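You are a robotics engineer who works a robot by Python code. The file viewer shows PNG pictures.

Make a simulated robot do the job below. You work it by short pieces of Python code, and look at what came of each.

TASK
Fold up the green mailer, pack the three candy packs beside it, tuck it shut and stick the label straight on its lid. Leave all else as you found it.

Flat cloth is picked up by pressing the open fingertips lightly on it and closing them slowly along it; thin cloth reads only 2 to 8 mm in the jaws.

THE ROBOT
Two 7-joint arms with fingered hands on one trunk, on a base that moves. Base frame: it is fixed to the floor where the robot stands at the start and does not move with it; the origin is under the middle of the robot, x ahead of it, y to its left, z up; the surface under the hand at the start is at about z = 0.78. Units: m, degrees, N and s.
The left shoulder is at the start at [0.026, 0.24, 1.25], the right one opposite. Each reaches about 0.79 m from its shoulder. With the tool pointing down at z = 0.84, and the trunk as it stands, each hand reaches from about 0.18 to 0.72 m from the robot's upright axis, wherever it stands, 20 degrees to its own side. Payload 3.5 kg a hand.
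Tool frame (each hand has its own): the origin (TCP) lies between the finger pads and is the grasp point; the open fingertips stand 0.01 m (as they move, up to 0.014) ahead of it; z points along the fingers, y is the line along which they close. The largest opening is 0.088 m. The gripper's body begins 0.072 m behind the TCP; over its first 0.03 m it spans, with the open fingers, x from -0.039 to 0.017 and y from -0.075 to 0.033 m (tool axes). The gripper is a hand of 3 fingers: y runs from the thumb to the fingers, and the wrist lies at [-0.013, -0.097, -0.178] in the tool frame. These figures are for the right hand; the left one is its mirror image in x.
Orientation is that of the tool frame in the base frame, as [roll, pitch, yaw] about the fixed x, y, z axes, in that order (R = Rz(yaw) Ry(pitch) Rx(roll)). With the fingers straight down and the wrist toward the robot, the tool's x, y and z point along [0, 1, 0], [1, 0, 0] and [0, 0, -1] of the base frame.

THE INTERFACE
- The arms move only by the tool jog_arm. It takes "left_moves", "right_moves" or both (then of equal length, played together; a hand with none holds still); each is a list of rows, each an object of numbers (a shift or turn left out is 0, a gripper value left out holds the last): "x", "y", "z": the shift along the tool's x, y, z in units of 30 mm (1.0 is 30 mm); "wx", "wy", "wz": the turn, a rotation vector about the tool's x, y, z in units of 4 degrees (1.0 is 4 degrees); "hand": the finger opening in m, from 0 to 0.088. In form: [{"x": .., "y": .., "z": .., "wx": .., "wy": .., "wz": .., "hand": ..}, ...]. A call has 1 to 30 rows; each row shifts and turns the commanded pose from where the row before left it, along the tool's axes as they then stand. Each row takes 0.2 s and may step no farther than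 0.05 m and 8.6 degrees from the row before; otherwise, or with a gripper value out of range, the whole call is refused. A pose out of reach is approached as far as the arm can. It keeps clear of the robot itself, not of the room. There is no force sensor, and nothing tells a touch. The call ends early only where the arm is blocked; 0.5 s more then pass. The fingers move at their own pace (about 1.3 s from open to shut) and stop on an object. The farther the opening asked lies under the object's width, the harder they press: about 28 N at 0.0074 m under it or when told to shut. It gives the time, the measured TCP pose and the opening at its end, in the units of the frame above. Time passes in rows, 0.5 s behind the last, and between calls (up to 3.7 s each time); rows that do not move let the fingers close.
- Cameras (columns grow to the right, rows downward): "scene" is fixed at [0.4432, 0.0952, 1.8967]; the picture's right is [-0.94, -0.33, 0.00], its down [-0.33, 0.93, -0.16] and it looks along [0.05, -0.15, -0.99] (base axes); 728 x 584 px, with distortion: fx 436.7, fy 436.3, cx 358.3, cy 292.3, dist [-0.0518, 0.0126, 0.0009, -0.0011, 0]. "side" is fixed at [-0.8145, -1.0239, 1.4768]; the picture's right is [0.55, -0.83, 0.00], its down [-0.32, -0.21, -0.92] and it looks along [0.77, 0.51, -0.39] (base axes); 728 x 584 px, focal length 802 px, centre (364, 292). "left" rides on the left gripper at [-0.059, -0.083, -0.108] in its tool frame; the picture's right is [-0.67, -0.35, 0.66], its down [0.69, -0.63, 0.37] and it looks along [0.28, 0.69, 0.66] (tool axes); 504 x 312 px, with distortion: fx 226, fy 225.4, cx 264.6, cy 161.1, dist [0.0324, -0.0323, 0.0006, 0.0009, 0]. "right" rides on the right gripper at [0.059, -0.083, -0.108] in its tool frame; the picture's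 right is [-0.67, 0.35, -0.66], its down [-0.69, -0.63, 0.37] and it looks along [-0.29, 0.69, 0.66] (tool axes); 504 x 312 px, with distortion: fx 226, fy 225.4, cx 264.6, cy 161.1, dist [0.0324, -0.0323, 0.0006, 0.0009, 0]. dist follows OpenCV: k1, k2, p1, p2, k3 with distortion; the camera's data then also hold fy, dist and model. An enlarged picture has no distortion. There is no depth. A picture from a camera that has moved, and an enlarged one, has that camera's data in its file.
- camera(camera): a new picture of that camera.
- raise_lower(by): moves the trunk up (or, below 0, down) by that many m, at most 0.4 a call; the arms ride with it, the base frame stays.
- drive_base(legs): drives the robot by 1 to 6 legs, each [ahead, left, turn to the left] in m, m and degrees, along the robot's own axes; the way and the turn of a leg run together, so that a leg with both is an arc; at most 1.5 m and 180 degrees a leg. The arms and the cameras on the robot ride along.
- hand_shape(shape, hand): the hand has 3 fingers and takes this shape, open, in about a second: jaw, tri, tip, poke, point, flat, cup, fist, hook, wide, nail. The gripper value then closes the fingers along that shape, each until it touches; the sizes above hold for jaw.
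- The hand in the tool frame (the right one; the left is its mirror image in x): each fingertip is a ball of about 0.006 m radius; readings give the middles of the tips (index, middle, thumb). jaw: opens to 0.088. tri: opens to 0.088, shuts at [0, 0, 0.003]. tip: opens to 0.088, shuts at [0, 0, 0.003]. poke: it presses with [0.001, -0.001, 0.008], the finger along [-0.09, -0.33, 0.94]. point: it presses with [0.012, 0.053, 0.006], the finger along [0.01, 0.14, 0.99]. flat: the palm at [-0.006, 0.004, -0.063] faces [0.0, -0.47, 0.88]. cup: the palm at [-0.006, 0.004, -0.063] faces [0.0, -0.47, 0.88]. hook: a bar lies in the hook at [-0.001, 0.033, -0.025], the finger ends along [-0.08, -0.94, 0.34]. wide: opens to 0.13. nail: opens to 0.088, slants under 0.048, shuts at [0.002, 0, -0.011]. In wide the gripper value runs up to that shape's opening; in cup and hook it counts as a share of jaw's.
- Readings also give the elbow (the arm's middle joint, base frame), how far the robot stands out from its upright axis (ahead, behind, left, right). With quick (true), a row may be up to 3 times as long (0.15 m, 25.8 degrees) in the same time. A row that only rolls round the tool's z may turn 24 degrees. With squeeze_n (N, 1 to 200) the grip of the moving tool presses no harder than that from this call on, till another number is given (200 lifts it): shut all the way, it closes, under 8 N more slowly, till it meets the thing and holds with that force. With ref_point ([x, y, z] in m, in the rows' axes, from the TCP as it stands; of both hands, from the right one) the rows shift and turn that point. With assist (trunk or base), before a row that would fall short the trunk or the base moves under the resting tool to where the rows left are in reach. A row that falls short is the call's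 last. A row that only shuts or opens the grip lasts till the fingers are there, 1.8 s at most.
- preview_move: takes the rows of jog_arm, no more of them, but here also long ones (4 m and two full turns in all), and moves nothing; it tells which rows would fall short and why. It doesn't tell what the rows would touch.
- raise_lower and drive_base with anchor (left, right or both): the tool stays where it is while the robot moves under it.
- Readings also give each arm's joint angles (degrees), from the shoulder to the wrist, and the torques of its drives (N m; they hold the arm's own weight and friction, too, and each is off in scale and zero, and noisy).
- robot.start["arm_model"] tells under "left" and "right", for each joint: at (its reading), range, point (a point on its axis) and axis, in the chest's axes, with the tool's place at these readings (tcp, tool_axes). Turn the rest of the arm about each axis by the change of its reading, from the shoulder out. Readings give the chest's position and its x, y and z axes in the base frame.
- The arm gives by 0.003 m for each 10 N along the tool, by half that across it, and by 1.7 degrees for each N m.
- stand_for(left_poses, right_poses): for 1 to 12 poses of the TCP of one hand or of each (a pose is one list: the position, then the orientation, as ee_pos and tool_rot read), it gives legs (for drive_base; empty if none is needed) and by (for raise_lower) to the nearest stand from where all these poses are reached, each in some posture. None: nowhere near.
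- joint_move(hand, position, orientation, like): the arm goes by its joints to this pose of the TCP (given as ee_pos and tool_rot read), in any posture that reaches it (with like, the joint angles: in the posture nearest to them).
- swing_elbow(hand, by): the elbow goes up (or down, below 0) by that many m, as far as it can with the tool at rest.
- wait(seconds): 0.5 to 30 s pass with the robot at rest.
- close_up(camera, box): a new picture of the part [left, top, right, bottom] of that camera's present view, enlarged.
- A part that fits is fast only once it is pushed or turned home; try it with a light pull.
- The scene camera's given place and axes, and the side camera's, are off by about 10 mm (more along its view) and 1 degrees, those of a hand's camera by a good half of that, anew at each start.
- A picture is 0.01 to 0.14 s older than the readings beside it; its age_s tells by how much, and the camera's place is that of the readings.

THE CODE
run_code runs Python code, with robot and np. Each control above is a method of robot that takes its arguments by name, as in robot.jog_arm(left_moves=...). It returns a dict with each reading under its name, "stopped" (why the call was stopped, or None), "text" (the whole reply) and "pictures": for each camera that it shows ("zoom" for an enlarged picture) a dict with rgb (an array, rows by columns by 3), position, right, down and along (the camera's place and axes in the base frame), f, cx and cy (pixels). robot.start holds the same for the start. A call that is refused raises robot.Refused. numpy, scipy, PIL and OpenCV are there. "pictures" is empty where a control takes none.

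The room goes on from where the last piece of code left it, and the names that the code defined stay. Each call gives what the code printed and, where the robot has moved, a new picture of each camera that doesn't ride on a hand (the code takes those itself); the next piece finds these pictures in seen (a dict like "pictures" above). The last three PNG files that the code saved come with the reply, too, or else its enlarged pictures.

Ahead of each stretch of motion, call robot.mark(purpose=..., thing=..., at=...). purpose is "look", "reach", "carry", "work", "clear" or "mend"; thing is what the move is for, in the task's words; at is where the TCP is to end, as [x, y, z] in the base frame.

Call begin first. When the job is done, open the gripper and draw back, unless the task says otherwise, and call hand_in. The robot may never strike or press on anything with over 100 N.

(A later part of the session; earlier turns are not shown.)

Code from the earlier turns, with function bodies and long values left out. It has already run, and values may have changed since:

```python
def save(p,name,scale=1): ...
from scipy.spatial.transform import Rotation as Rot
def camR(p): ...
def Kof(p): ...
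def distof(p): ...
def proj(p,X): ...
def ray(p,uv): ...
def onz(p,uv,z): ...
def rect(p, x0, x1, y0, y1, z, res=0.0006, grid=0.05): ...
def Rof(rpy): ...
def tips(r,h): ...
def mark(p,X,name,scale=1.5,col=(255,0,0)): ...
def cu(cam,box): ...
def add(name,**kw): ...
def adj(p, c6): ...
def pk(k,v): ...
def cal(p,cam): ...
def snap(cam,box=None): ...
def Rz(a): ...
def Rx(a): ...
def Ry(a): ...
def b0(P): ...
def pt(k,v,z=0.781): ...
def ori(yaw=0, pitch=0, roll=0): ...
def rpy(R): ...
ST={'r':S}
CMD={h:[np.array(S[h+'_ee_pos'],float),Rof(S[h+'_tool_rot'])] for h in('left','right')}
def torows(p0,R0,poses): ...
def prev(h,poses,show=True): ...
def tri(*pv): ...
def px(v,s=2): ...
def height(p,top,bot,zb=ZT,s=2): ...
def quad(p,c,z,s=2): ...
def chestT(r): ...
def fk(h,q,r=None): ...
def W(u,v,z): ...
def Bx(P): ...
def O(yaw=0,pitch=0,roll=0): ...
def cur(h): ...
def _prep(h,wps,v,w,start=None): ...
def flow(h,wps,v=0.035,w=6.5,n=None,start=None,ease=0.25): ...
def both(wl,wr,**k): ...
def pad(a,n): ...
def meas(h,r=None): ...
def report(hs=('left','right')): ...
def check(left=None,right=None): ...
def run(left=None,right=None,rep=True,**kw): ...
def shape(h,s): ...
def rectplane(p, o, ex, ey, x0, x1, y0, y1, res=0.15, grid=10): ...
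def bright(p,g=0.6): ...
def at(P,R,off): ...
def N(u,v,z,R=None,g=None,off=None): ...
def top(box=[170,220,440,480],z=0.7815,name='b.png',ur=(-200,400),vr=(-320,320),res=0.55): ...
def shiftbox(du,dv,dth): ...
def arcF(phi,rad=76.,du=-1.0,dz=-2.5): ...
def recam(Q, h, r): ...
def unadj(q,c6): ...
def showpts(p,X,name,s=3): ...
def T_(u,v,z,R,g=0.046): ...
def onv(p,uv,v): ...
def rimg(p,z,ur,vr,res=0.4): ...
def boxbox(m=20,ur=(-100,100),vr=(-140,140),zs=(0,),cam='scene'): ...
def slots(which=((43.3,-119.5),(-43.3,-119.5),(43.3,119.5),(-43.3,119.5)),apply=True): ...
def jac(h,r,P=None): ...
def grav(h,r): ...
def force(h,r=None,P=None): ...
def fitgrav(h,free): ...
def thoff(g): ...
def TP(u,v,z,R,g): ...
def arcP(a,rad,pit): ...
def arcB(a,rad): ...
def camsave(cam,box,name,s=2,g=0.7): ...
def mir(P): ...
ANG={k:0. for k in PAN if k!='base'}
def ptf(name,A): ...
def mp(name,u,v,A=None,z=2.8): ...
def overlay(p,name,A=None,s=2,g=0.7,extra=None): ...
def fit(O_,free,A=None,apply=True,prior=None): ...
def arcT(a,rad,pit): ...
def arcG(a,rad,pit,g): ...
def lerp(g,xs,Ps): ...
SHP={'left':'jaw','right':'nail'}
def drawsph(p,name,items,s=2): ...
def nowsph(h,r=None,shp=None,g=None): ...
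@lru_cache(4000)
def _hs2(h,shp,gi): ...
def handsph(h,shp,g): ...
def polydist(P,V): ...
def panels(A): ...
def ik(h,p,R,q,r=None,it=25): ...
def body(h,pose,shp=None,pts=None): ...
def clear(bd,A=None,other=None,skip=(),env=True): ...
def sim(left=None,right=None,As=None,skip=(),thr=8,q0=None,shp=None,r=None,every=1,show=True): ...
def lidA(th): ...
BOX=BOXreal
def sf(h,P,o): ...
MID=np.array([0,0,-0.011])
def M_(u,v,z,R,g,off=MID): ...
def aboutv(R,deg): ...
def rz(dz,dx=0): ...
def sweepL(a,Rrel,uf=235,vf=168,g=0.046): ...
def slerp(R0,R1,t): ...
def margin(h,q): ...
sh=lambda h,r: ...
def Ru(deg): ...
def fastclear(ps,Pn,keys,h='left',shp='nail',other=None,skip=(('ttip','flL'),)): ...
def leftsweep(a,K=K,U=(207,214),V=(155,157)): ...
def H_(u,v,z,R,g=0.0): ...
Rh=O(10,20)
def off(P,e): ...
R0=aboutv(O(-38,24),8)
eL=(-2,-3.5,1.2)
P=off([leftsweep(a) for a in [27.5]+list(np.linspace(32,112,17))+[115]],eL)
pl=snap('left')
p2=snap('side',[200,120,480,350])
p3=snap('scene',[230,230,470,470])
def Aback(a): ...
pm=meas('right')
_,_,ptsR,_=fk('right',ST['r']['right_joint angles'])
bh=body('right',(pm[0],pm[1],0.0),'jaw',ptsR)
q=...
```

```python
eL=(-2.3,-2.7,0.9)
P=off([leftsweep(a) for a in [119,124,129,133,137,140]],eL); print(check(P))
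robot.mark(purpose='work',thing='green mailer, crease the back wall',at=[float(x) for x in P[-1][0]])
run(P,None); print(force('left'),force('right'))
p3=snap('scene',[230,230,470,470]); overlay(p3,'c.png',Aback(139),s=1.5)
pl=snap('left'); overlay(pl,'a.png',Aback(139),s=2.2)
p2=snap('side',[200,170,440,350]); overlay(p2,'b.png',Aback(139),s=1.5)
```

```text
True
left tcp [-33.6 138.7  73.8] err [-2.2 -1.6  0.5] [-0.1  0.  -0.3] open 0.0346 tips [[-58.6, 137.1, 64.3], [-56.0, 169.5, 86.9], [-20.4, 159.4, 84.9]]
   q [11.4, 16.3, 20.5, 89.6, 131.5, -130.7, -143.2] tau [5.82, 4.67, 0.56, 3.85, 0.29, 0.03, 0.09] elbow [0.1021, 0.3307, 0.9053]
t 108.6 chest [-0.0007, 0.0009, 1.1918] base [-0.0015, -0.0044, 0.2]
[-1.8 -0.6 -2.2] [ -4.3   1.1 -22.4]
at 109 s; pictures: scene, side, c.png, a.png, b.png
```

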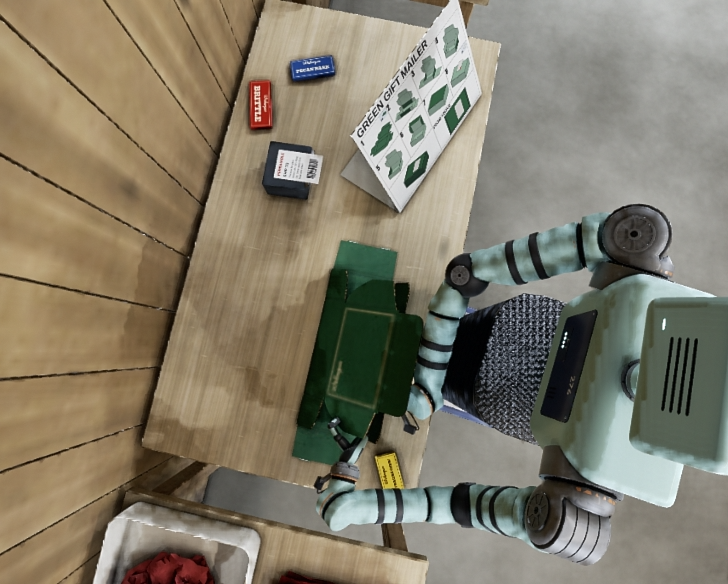

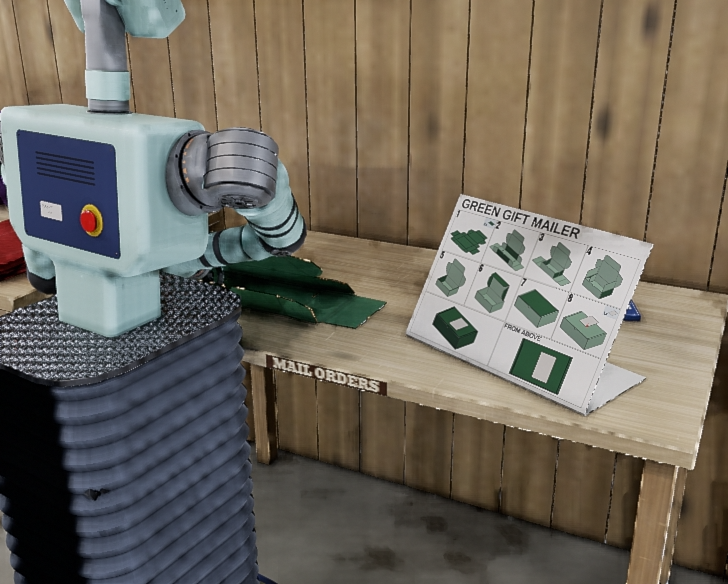

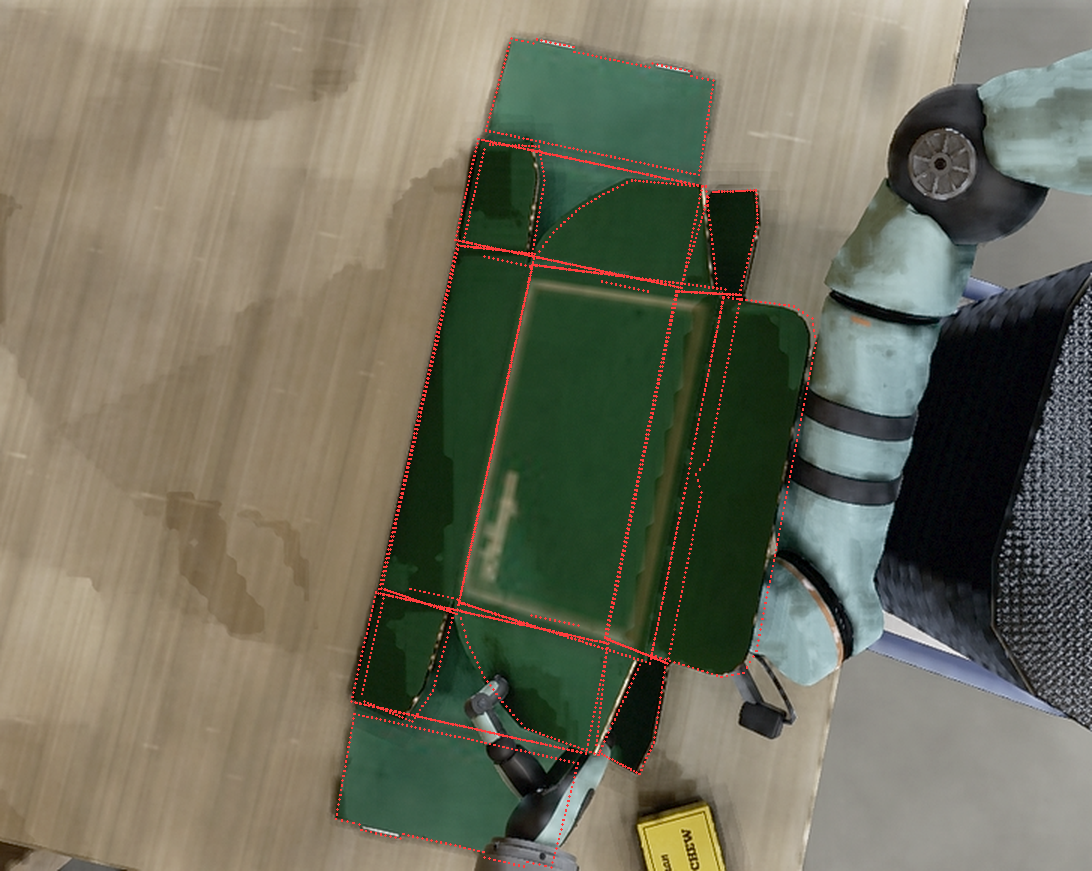

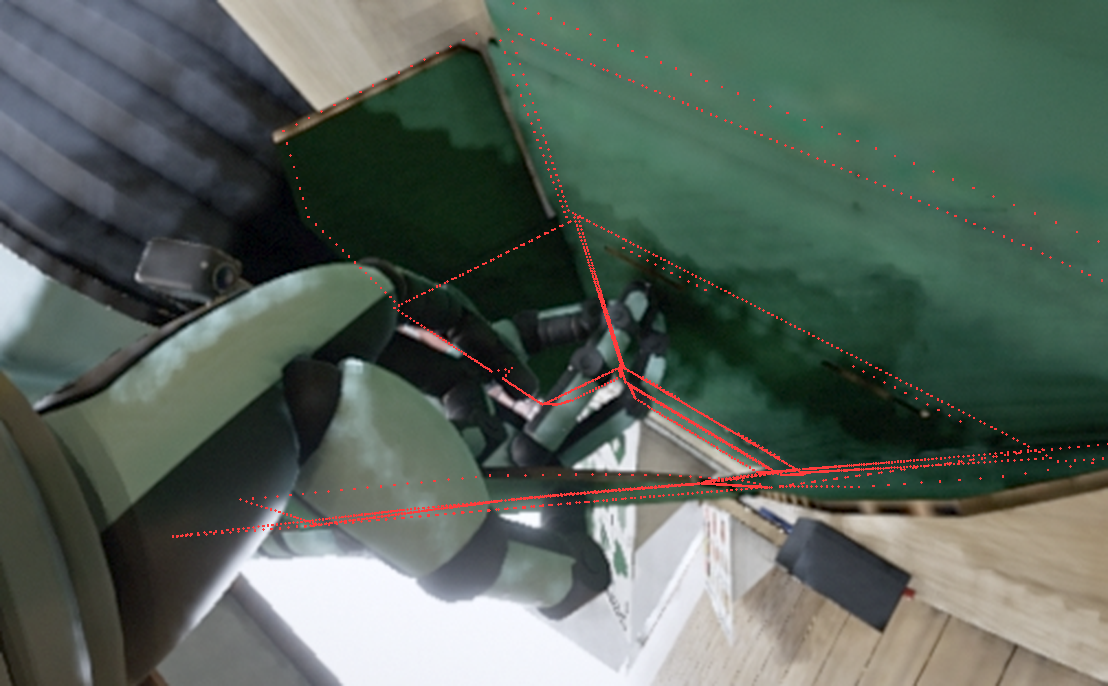

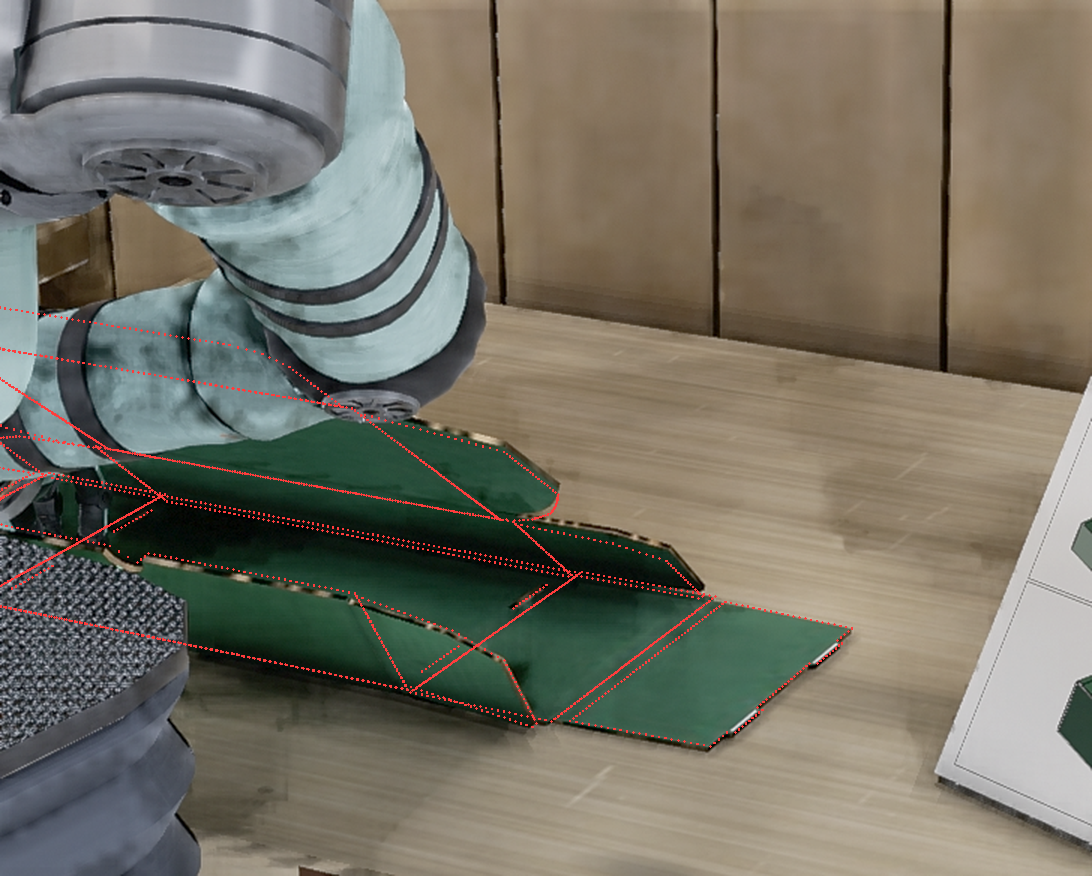

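```python
def contact(h,name,uf,vf,A,R,g=0.0,shp=None,offp=None,gap=0.0,side=-1):
    shp=shp or SHP[h]; offp=(MID if shp=='nail' else np.array([0,0,0.001])) if offp is None else offp
    Rp,t=ptf(name,A); nrm=Rz(BOX['th'])@Rp@np.array([0,0,side*1.]); P0=W(*mp(name,uf,vf,A,z=1.4)); V=panels(A)[name]
    n,P,rs=handsph(h,shp,g); Pw=(P-offp)@R.T; s=0.09
    for _ in range(60):
        d=polydist(Pw+P0+s*nrm,V)-rs-0.0014-gap/1000; m=d.min()
        if m<1e-4 or s<0: break
        s-=m
    i=np.argmin(d); loc=Rp.T@(Bx(Pw[i]+P0+s*nrm)-t)
    return (at(P0+s*nrm,R,offp),R,g),(str(n[i]),np.round(loc).astype(int).tolist(),round(s*1000))
A0=dict(ANG,back=69,lid=0,flL=2,ebL=-5,ebR=-5)
R2=O(88,0); H2=(W(15,-35,11),R2,0.05)
q2,e,pts=ik('right',H2[0],R2,ST['r']['right_joint angles'],it=80); bh=body('right',H2,'jaw',pts); print(np.round(q2),e,np.round(pts[3],2),clear(bh,dict(A0,front=139),None,[(k,j) for k in('ttip','itip','mtip','thumb','index','middle') for j in('base','table')])[:3])
def tryp(h,name,uf,vf,As,Rs,bo,q,g=0.0,shp=None,show=True,**k):
    out=[]
    for i,(A,R) in enumerate(zip(As,Rs)):
        ps,inf=contact(h,name,uf if np.isscalar(uf) else uf[i],vf if np.isscalar(vf) else vf[i],A,R,g,shp,**k); q,e,pts=ik(h,ps[0],ps[1],q,it=60); out.append(ps)
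        if show: print(round(A[name]),inf,np.round(Bx(ps[0])).astype(int).tolist(),'err %.0f'%(e*1000),np.round(q).astype(int).tolist(),clear(body(h,ps,shp,pts),A,bo,[('*',name)])[:2])
    return out
q=np.array([20,40,0,100,100,-100,-30.])
print('front'); aa=[57,75,90,105,120,139]
tryp('left','front',-144,50,[dict(A0,front=a) for a in aa],[aboutv(O(-60,15),l) for l in(25,25,22,18,14,10)],bh,q)
A1=dict(A0,front=70)
print('efL'); aa=[-6,20,45,70,90,115,135]
tryp('left','efL',-122,182,[dict(A1,efL=a) for a in aa],[aboutv(O(y,p),l) for y,p,l in[(-45,35,15),(-45,35,12),(-45,35,8),(-50,35,4),(-55,35,0),(-60,35,-5),(-65,35,-10)]],bh,q)
print('ebL'); A2=dict(A1,efL=67)
tryp('left','ebL',125,185,[dict(A2,ebL=a) for a in aa],[aboutv(O(y,p),l) for y,p,l in[(-75,30,-15),(-75,30,-12),(-75,32,-8),(-72,35,-4),(-70,35,0),(-65,35,0),(-60,35,0)]],bh,q);
```

```text
[  96.    4. -138.   50.   12.   39.   68.] 2.626781938992589e-05 [ 0.35 -0.15  1.16] [(25.2, 'index', 'front'), (48.4, 'mtip', 'back'), (53.3, 'ttip', 'outR')]
front
57 ('middle', [-164, 45, -5], 25) [-130, 48, 32] err 0 [-21, 4, -6, 124, 69, -58, -64] [(31.0, 'thumb', 'table'), (49.4, 'thumb', 'efL')]
75 ('index', [-157, 35, -8], 14) [-105, 48, 50] err 0 [-16, 4, -4, 124, 68, -62, -58] [(46.4, 'thumb', 'efL'), (48.7, 'thumb', 'table')]
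90 ('index', [-158, 35, -7], 11) [-87, 48, 55] err 0 [-11, 5, -3, 123, 67, -67, -50] [(46.3, 'thumb', 'efL'), (53.5, 'ttip', 'base')]
105 ('itip', [-146, 46, -7], 10) [-70, 48, 55] err 0 [-6, 6, -2, 120, 67, -71, -42] [(46.5, 'thumb', 'efL'), (52.6, 'ttip', 'base')]
120 ('itip', [-146, 46, -7], 10) [-54, 48, 51] err 0 [-1, 7, -1, 117, 68, -75, -37] [(46.4, 'thumb', 'efL'), (48.7, 'ttip', 'base')]
139 ('itip', [-146, 46, -7], 9) [-36, 48, 39] err 0 [3, 8, 0, 111, 69, -77, -34] [(37.5, 'ttip', 'base'), (38.4, 'index', 'other')]
efL
-6 ('middle', [-152, 181, -7], 28) [-120, 174, 21] err 0 [-21, 3, 20, 107, 117, -70, -83] [(9.3, 'thumb', 'yellow'), (11.1, 'thumb', 'table')]
20 ('index', [-155, 174, -7], 27) [-94, 183, 30] err 0 [-17, 8, 19, 107, 113, -67, -75] [(21.4, 'thumb', 'yellow'), (21.7, 'thumb', 'table')]
45 ('index', [-154, 184, -6], 29) [-70, 181, 39] err 0 [-13, 11, 18, 107, 107, -65, -66] [(29.9, 'thumb', 'outL'), (30.9, 'thumb', 'topL')]
70 ('index', [-145, 191, -8], 25) [-47, 162, 47] err 0 [-7, 16, 14, 105, 104, -66, -56] [(38.8, 'thumb', 'outL'), (41.6, 'thumb', 'table')]
90 ('index', [-144, 197, -7], 21) [-37, 140, 51] err 0 [-2, 20, 10, 103, 103, -69, -49] [(44.1, 'thumb', 'outL'), (46.9, 'thumb', 'table')]
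115 ('index', [-135, 197, -8], 14) [-38, 106, 51] err 0 [1, 22, 5, 102, 102, -71, -42] [(36.8, 'thumb', 'front'), (45.2, 'thumb', 'outL')]
135 ('itip', [-123, 187, -7], 9) [-49, 83, 47] err 0 [4, 23, 1, 101, 104, -75, -37] [(26.7, 'thumb', 'front'), (42.3, 'thumb', 'base')]
ebL
-6 ('thumb', [122, 208, -3], 13) [114, 178, 26] err 18 [57, 30, 23, 8, 102, -105, -66] [(16.4, 'index', 'flL'), (26.0, 'ttip', 'table')]
20 ('index', [158, 168, -6], 17) [91, 182, 35] err 10 [59, 32, 23, 3, 103, -106, -72] [(19.4, 'index', 'flL'), (32.5, 'thumb', 'inL')]
45 ('index', [158, 176, -5], 24) [72, 178, 43] err 43 [59, 33, 24, 3, 107, -109, -77] [(26.8, 'middle', 'flL'), (38.5, 'thumb', 'inL')]
70 ('index', [150, 185, -7], 23) [52, 161, 51] err 92 [60, 33, 23, 3, 114, -110, -84] [(39.3, 'middle', 'flL'), (45.0, 'thumb', 'outL')]
90 ('index', [150, 191, -6], 21) [42, 139, 55] err 129 [62, 32, 19, 3, 120, -109, -90] [(47.4, 'thumb', 'efL'), (48.6, 'thumb', 'outL')]
115 ('index', [142, 192, -8], 18) [41, 108, 56] err 167 [64, 29, 14, 3, 125, -104, -94] [(38.6, 'thumb', 'efL'), (49.3, 'thumb', 'outL')]
135 ('index', [142, 193, -7], 15) [49, 86, 53] err 187 [66, 26, 11, 3, 129, -98, -98] [(17.5, 'cam', 'efL'), (41.6, 'middle', 'back')]
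at 109 s; pictures: none, as the robot has not moved
```

```python
P=[leftsweep(a) for a in [137,132,126,120,113.5,107,101,95,89.5,84,79,75,72]]
for i,g in zip(range(-4,0),(0.046,0.05,0.055,0.06)): P[i]=(P[i][0],P[i][1],g)
e0=P[-1]; dv=Rz(BOX['th'])[:,1]; du=Rz(BOX['th'])[:,0]
P+=flow('left',[(e0[0]+0.03*dv,e0[1],0.06),(e0[0]+0.068*dv-0.012*du,aboutv(O(-70,42),52),0.06),(W(20,215,135),aboutv(O(-66,30),40),0.03)],start=e0,v=0.03)
P=off(P,(-2.2,-2.5,0.8))
As=[Aback(a) for a in [137,132,126,120,113.5,107,101,95,89.5,84,79,75,72]]+[dict(Aback(70),lid=0,flL=4)]
sim(P,None,As,skip=[('l','ttip','flL'),('l','thumb','flL'),('r','*','*')],thr=10); print(len(P),check(P))
robot.mark(purpose='clear',thing='green mailer, lid flap',at=[float(x) for x in P[-1][0]])
run(P,None)
A0=dict(ANG,back=69,lid=0,flL=2,ebL=-5,ebR=-5)
Zt=snap('scene',[200,220,440,480]); overlay(Zt,'c.png',A0,s=1.5)
Zs=snap('side',[200,100,480,350]); overlay(Zs,'b.png',A0,s=1.5)
```

```text
0  L middle/flL:3
1  L middle/flL:3
2  L middle/flL:4
3  L middle/flL:4
4  L middle/flL:6
5  L middle/flL:8
6  L middle/flL:9
{'left': [5.0, 27.0, 20.0, 93.0, 130.0, -79.0, -90.0], 'right': [64.0, -9.0, -94.0, 66.0, 23.0, -84.0, 126.0]}
20 True
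left tcp [ 20.3 214.2 136.2] err [-1.9 -3.3  2. ] [-0.  -0.1 -0.1] open 0.035 tips [[11.6, 200.8, 154.6], [-3.0, 238.4, 160.3], [12.6, 237.2, 127.5]]
   q [4.6, 26.9, 20.3, 94.6, 129.5, -79.1, -88.8] tau [6.07, 6.87, 2.32, 4.47, 0.55, 0.3, -0.02] elbow [0.0661, 0.3855, 0.9255]
t 113.1 chest [-0.0016, 0.0008, 1.1908] base [-0.0015, -0.0044, 0.2]
at 113 s; pictures: scene, side, c.png, b.png
```

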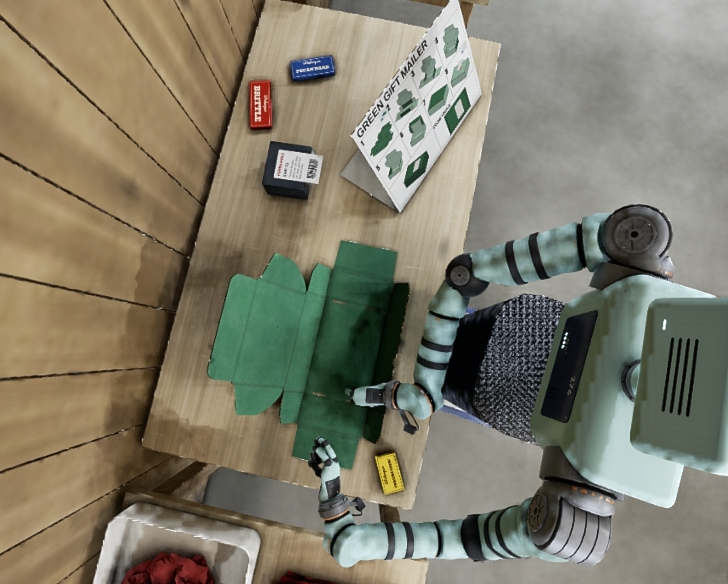

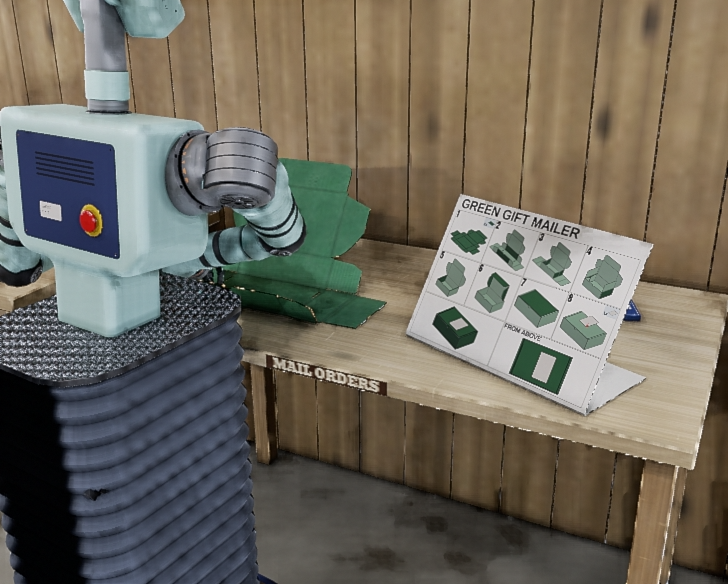

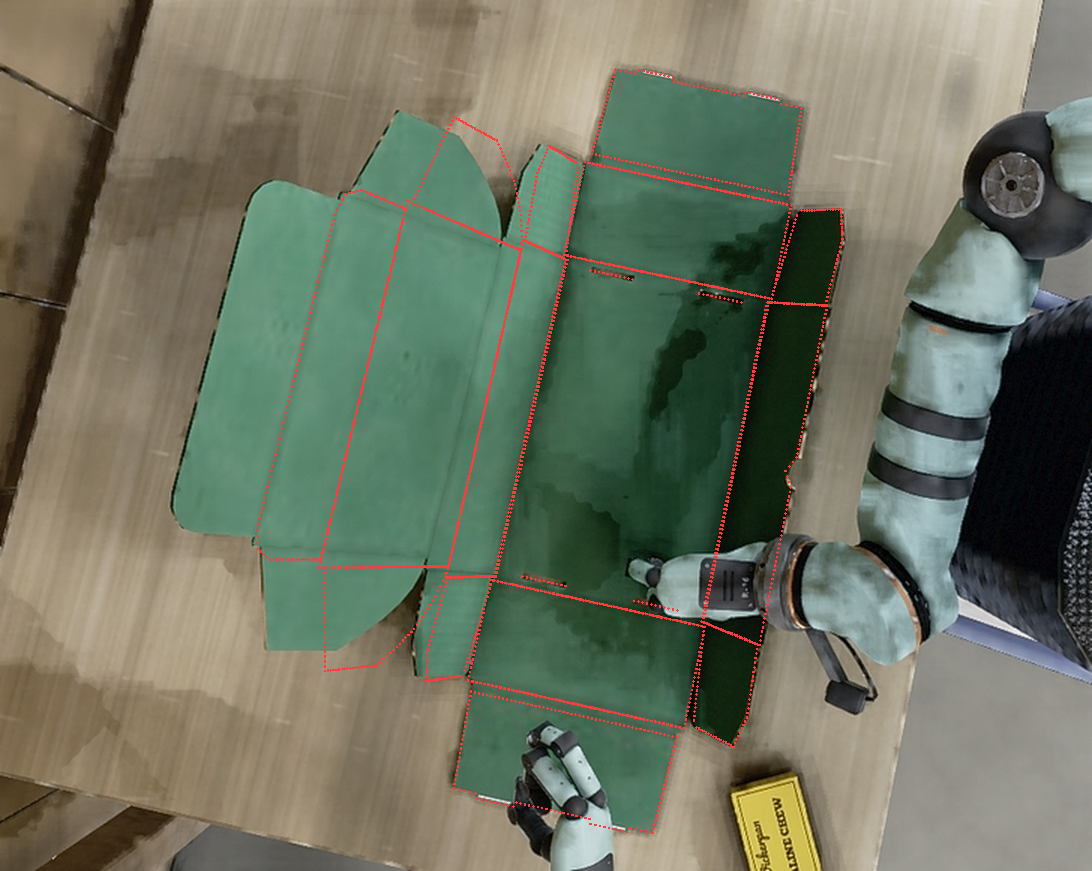

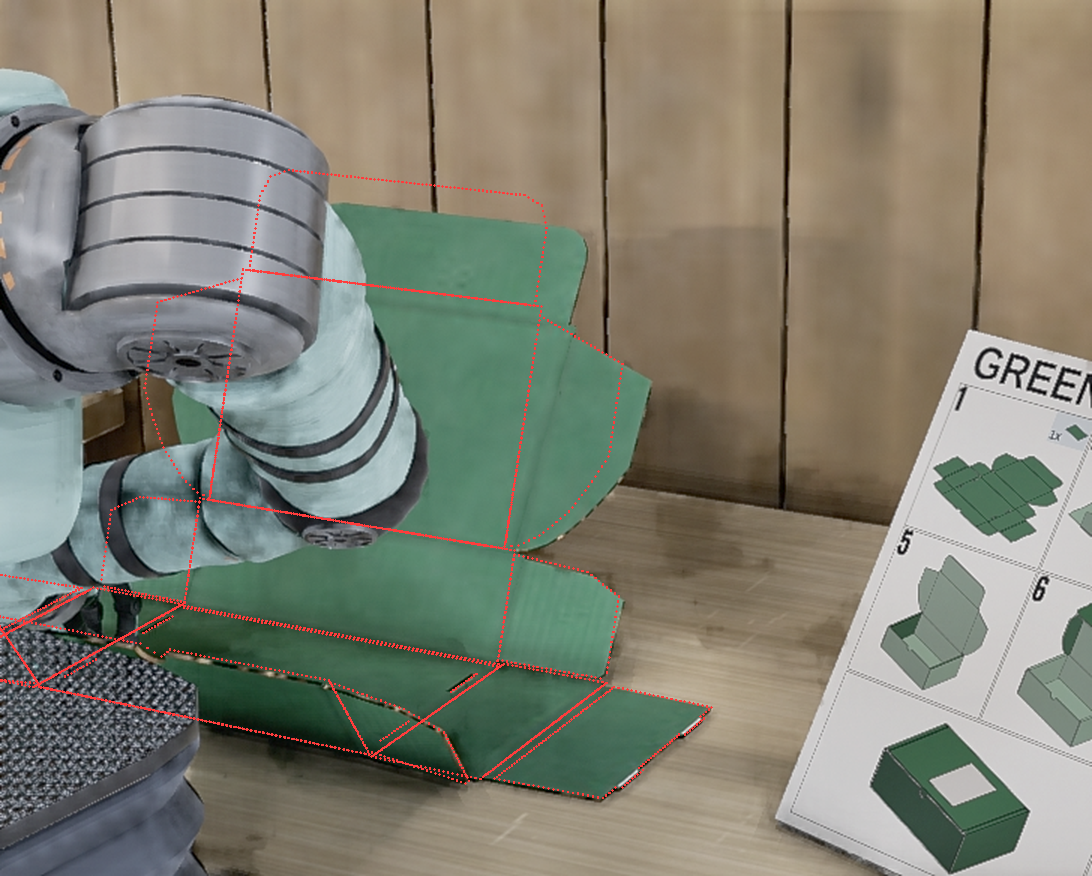

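```python
ANG.update(back=59,lid=0,flL=2,ebL=0,ebR=0)
obs=[(Zt,1.5,(398,111),('flR',287,-180.2)),(Zt,1.5,(268,650),('flL',287,180.2)),(Zt,1.5,(333,649),('flL',227,180.6)),(Zt,1.5,(458,135),('flR',227,-180.6)),(Zt,1.5,(541,145),('ebR',139,-200)),(Zt,1.5,(416,676),('ebL',139,200)),(Zs,1.5,(651,382),('flR',287,-180.2)),(Zs,1.5,(623,602),('ebR',139,-200)),(Zt,1.5,(842,210),('efR',-139,-200)),(Zt,1.5,(735,746),('efL',-139,200))]
fit(obs,['back','lid','flL','flR','ebL','ebR','front'],prior={'flR':0.3,'ebR':0.1,'ebL':0.1})
A0=dict(ANG)
R2=O(85,0)
wr=[(W(-42,98,25),Rh,0.0),(W(-28,75,55),O(28,14),0.03),(W(0,10,62),O(62,5),0.05),(W(15,-33,35),R2,0.05),(W(15,-35,16),R2,0.05)]
pr=flow('right',wr)+[(W(15,-35,z),R2,0.05) for z in(9,4)]
print(len(pr),check(None,pr))
qq=sim(None,pr,A0,skip=[('r',k,j) for k in('ttip','itip','mtip','thumb','index','middle') for j in('base','table')],thr=12)
print(robot.preview_move(right_moves=torows(*CMD['right'],pr))['text'])
```

```text
{'back': (51.5, 1.5), 'lid': (6.4, 1.9), 'flL': (1.2, 1.6), 'flR': (1.2, 1.5), 'ebL': (0.6, 1.3), 'ebR': (2.0, 1.3), 'front': (55.6, 0.6)} res mm [0.3, 0.9, 1.0, 1.5, 0.8, 0.8, 1.6, 2.1, 0.5, 0.3]
18 True
{'left': [5.0, 27.0, 20.0, 93.0, 130.0, -80.0, -89.0], 'right': [97.0, 1.0, -146.0, 50.0, 27.0, 38.0, 63.0]}
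every row is in reach
right fingertips at the last pose, as now bent (base frame): [[0.488, 0.069, 0.783], [0.503, 0.074, 0.783], [0.495, 0.075, 0.785]]
at 113 s; pictures: scene, side
```

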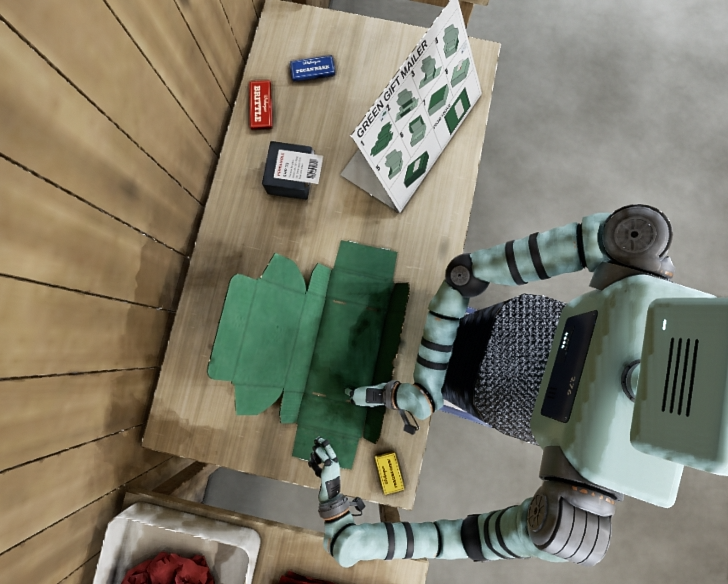

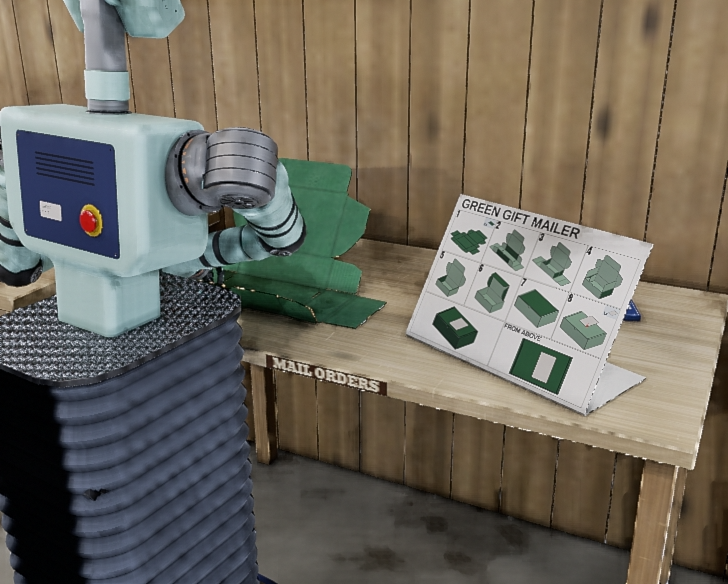

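```python
A0=dict(ANG); print({k:round(float(v),1) for k,v in A0.items()})
TIPS=[(k,j) for k in('ttip','itip','mtip','thumb','index','middle') for j in('base','table','outL','outR')]
RL=O(-85,1.5); HL=(W(15,45,11.5),RL,0.08)
ql,e,pts=ik('left',HL[0],RL,ST['r']['left_joint angles'],it=80); bl=body('left',HL,'nail',pts); print(np.round(ql),e,np.round(pts[3],2))
for a in(56,90,120,140): print(a,clear(bl,dict(A0,front=a),None,TIPS)[:2])
aa=[56,75,90,105,120,139]; qr=np.array([20,0,-50,110,20,-100,30.])
print('front'); PB=tryp('right','front',[-146,-145,-144,-144,-144,-144],-45,[dict(A0,front=a) for a in aa],[aboutv(O(62,12),l) for l in(18,18,16,12,8,4)],bl,qr)
print('ebR'); ee=[0,20,45,70,90,120]; bb=[52,68,68,62,54,45]
PE=tryp('right','ebR',[128,122,116,112,110,108],-185,[dict(A0,front=70,ebR=e_,back=b_) for e_,b_ in zip(ee,bb)],[aboutv(O(y,p),l) for y,p,l in[(75,30,-10),(75,30,-8),(75,30,-4),(75,30,0),(75,30,4),(75,30,8)]],bl,np.array([45,10,-30,50,60,-80,30.]))
```

```text
{'front': 55.6, 'back': 51.5, 'lid': 6.4, 'tuck': 0.0, 'efL': -6.6, 'ebL': 0.6, 'outL': 0.0, 'topL': 0.0, 'inL': 0.0, 'flL': 1.2, 'efR': -6.6, 'ebR': 2.0, 'outR': 0.0, 'topR': 0.0, 'inR': 0.0, 'flR': 1.2}
[ 33.  30. -24.  81.  94. -85. -32.] 5.974601035534565e-06 [0.21 0.36 0.97]
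56 [(54.8, 'itip', 'back'), (63.2, 'palm', 'base')]
90 [(37.5, 'cam', 'front'), (39.2, 'cam', 'efL')]
120 [(40.5, 'thumb', 'front'), (41.8, 'cam', 'efL')]
140 [(23.7, 'thumb', 'front'), (43.1, 'thumb', 'efL')]
front
56 ('middle', [-164, -40, -4], 27) [-140, -45, 41] err 0 [21, 27, -56, 117, 28, -50, 10] [(29.8, 'ttip', 'table'), (55.1, 'mtip', 'base')]
75 ('middle', [-159, -41, -7], 20) [-118, -45, 59] err 0 [25, 27, -55, 116, 32, -52, 11] [(47.4, 'ttip', 'table'), (56.3, 'mtip', 'base')]
90 ('mtip', [-146, -43, -7], 19) [-100, -45, 65] err 0 [29, 27, -54, 114, 38, -53, 11] [(54.0, 'ttip', 'table'), (54.7, 'ttip', 'base')]
105 ('mtip', [-148, -43, -7], 19) [-83, -45, 68] err 0 [34, 27, -54, 110, 45, -54, 12] [(54.0, 'ttip', 'base'), (56.7, 'ttip', 'table')]
120 ('mtip', [-150, -43, -7], 17) [-65, -45, 66] err 0 [39, 27, -54, 105, 53, -53, 11] [(51.7, 'ttip', 'base'), (54.5, 'ttip', 'table')]
139 ('mtip', [-153, -43, -6], 16) [-44, -45, 55] err 0 [43, 26, -55, 97, 60, -51, 7] [(41.7, 'ttip', 'base'), (44.5, 'ttip', 'table')]
ebR
0 ('index', [157, -182, -4], 26) [130, -185, 24] err 42 [72, 10, -2, 3, 112, -82, -83] [(11.5, 'ttip', 'table'), (19.9, 'index', 'flR')]
20 ('index', [146, -185, -8], 20) [94, -189, 41] err 13 [67, 11, 7, 6, 103, -90, -75] [(23.1, 'middle', 'flR'), (27.4, 'ttip', 'outR')]
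45 ('index', [139, -190, -8], 21) [67, -182, 46] err 28 [68, 11, 9, 3, 105, -91, -82] [(24.3, 'wrist', 'card'), (30.5, 'ttip', 'outR')]
70 ('index', [133, -198, -8], 18) [50, -162, 54] err 68 [71, 10, 10, 3, 106, -91, -88] [(38.6, 'ttip', 'outR'), (39.2, 'wrist', 'card')]
90 ('itip', [109, -188, -7], 16) [48, -140, 62] err 88 [72, 8, 10, 3, 107, -88, -94] [(46.5, 'ttip', 'outR'), (47.2, 'mtip', 'back')]
120 ('mtip', [117, -183, -6], 15) [57, -106, 64] err 89 [73, 5, 10, 3, 107, -83, -99] [(47.2, 'mtip', 'back'), (48.8, 'ttip', 'base')]
at 113 s; pictures: none, as the robot has not moved
```

```python
_ik0=ik
def ik(h,p,R,q,r=None,it=25):
    q=np.array(q,float)
    if q[3]<20: q[3]=35; q[0]-=12
    return _ik0(h,p,R,q,r,it)
aa=[56,64,72,81,90,99,108,117,126,133,138]
PB=tryp('right','front',list(np.interp(aa,[56,90,138],[-146,-142,-136])),-45,[dict(A0,front=a) for a in aa],[aboutv(O(60,12),np.interp(a,[56,90,138],[16,14,4])) for a in aa],bl,qr,show=False)
pre=(PB[0][0]-0.014*du+np.array([0,0,0.004]),PB[0][1],0.0)
wr=[(W(-48,98,28),Rh,0.0),(W(-62,70,80),O(20,16),0.0),(W(-105,10,104),aboutv(O(42,13),6),0.0),(W(-152,-38,80),aboutv(O(57,12),13),0.0),pre]
wl=[(W(20,190,125),aboutv(O(-70,22),28),0.05),(W(18,120,90),aboutv(O(-80,8),10),0.08),(W(15,52,42),RL,0.08),(W(15,45,17),RL,0.08)]
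a_,b_=both(wl,wr); a_+=[(W(15,45,9),RL,0.08),(W(15,45,3.5),RL,0.08)]; b_=pad(b_,len(a_))
print(len(a_)); sim(a_,b_,A0,skip=[(h,)+t for h in'lr' for t in TIPS],thr=14)
print(check(pad(a_,len(a_)+len(PB)),b_+PB))
print([np.round(Bx(p[0])).astype(int).tolist() for p in PB])
```

```text
14
10  R mtip/front:11
11  R middle/front:14
12  R middle/front:14
13  R middle/front:14
{'left': [33.0, 31.0, -26.0, 80.0, 94.0, -83.0, -34.0], 'right': [70.0, 35.0, -108.0, 120.0, -3.0, -57.0, 94.0]}
True
[[-141, -45, 40], [-131, -45, 49], [-122, -45, 55], [-111, -45, 60], [-101, -45, 63], [-91, -45, 64], [-81, -45, 64], [-71, -45, 62], [-62, -45, 58], [-55, -45, 54], [-51, -45, 51]]
at 113 s; pictures: scene, side
```

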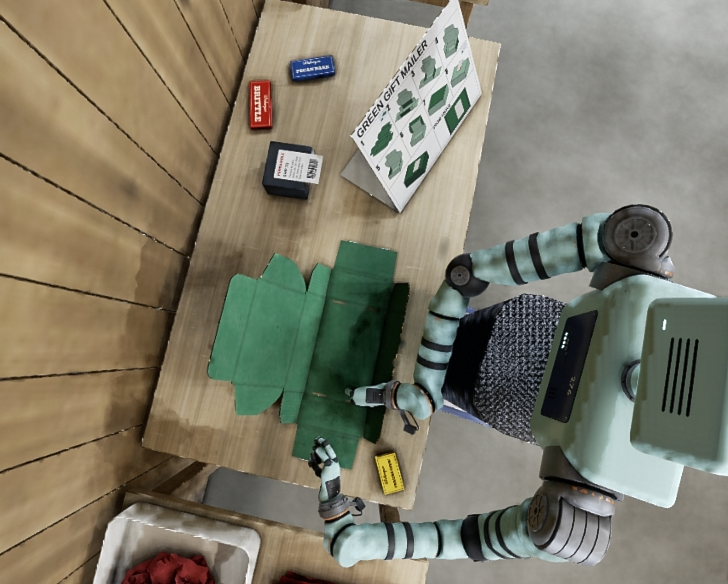

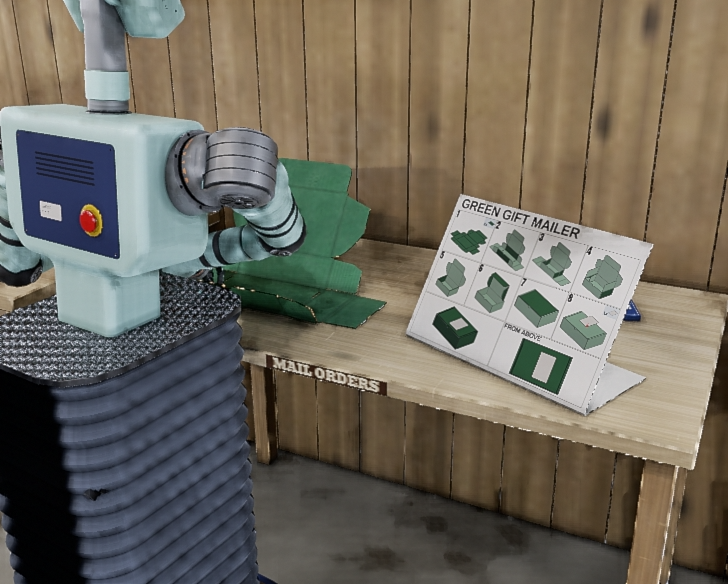

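```python
robot.mark(purpose='reach',thing='green mailer, base and front wall',at=[float(x) for x in b_[-1][0]])
run(a_,b_); print(force('left'),force('right'))
slots(which=((43.3,-119.5),(-43.3,-119.5)),apply=False)
Zt=snap('scene',[250,220,460,450]); overlay(Zt,'c.png',A0,s=1.5)
```

```text
left tcp [13.5 39.6 10.7] err [-1.5 -5.4  7.2] [0.7 0.  0.1] open 0.0782 tips [[18.6, -6.5, 8.3], [19.9, 44.7, 50.0], [8.6, 87.8, 7.3]]
   q [33.3, 30.8, -26.6, 82.2, 93.3, -83.7, -30.3] tau [4.78, 5.05, 0.32, -0.89, -0.96, -0.71, -0.2] elbow [0.213, 0.3628, 0.97]
right tcp [-155.1  -46.3   45.5] err [ 0.2 -1.2  1.2] [ 0.1 -0.  -0.3] open 0.0 tips [[-159.5, -44.4, 41.3], [-144.7, -48.8, 46.4], [-152.8, -45.2, 47.4]]
   q [70.3, 34.8, -108.1, 121.3, -2.6, -58.7, 95.2] tau [10.93, 2.03, 4.71, 2.39, -0.31, -0.3, 0.14] elbow [0.324, -0.3294, 1.0912]
t 117.1 chest [-0.0016, -0.0003, 1.1915] base [-0.0015, -0.0044, 0.2]
[  1.3   0.3 -15.6] [-0.3 -0.5  1.3]
(43.3, -119.5) [  42.1 -119.8] 32.8 4.0 True
(-43.3, -119.5) [ -44.9 -119.7] 32.8 3.6 True
shift [-1.2 -0.3] -0.09
at 117 s; pictures: scene, side, c.png
```

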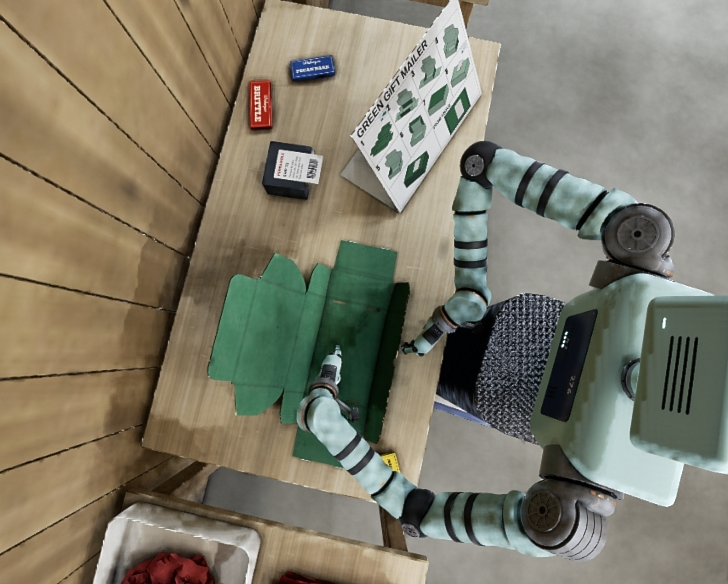

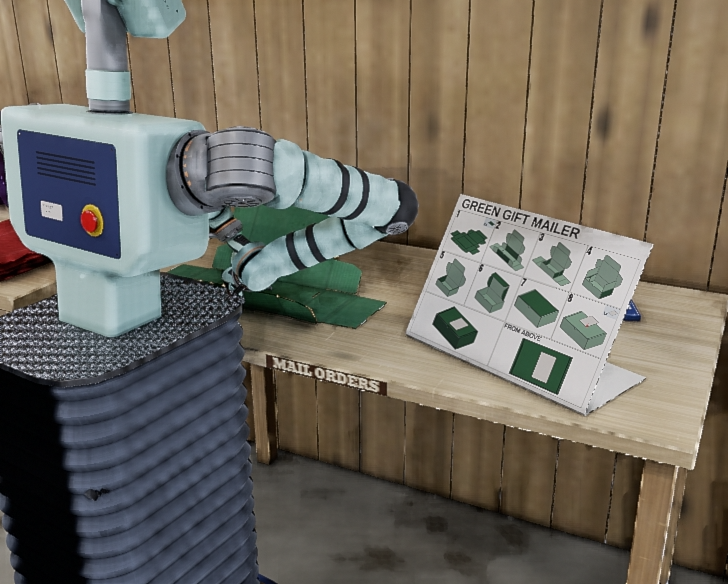

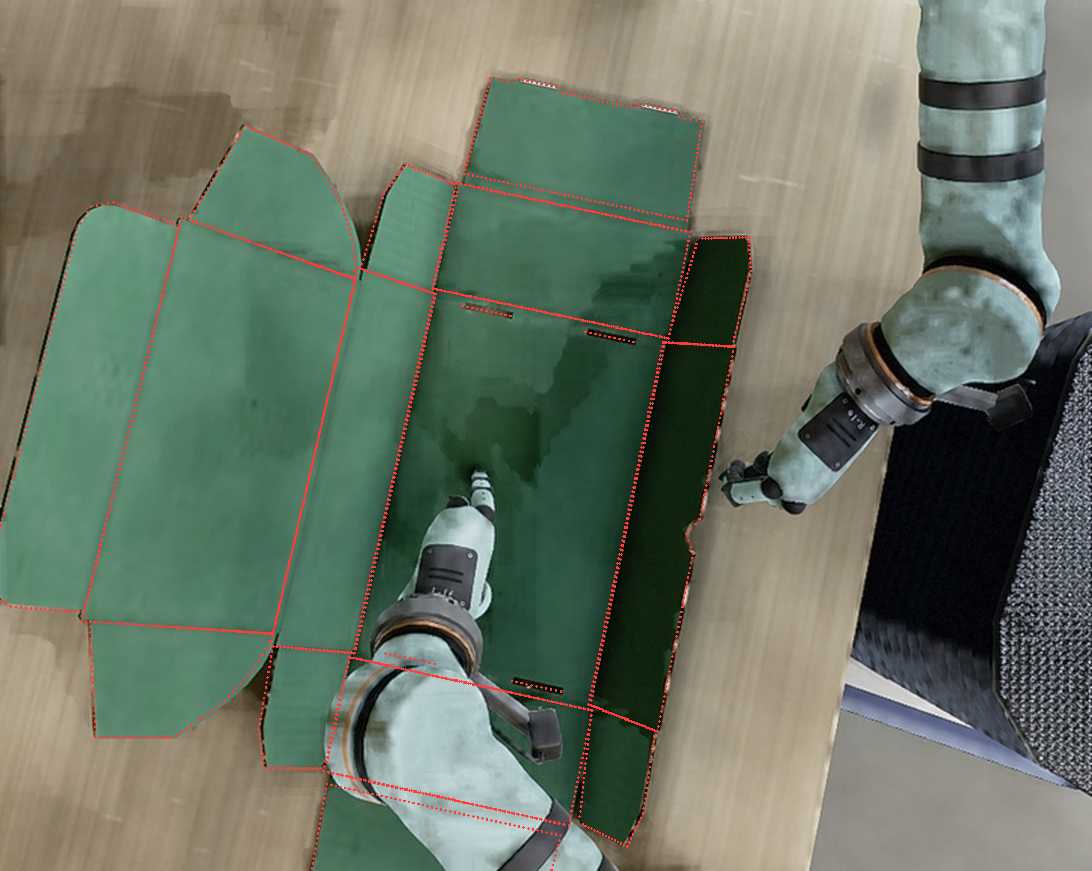

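```python
P=off(PB,(1.2,-1,1.2))
robot.mark(purpose='work',thing='green mailer, crease the front wall',at=[float(x) for x in P[-1][0]])
run(None,P); print(force('left'),force('right'))
slots(which=((43.3,-119.5),),apply=False)
Zt=snap('scene',[250,220,460,450]); overlay(Zt,'c.png',dict(A0,front=138),s=1.5)
pl=snap('left'); overlay(pl,'a.png',dict(A0,front=138),s=2.2)
Zs=snap('side',[200,190,440,350]); overlay(Zs,'b.png',dict(A0,front=138),s=1.5)
```

```text
right tcp [-54.2 -45.3  52. ] err [-2.1 -1.1  2.3] [-0.  -0.   0.1] open 0.0 tips [[-59.4, -45.4, 49.3], [-44.8, -48.8, 51.0], [-51.5, -44.1, 53.4]]
   q [84.5, 33.1, -108.7, 101.0, 7.0, -25.0, 92.4] tau [14.2, 3.83, 5.09, -1.12, -0.13, -0.82, 0.03] elbow [0.3509, -0.3014, 1.1573]
t 119.7 chest [-0.002, 0.0001, 1.191] base [-0.0015, -0.0044, 0.2]
[  1.2  -1.7 -16.5] [ 3.2 -0.9  0.4]
(43.3, -119.5) [  42.3 -119.7] 33.2 4.4 True
at 120 s; pictures: scene, side, c.png, a.png, b.png
```

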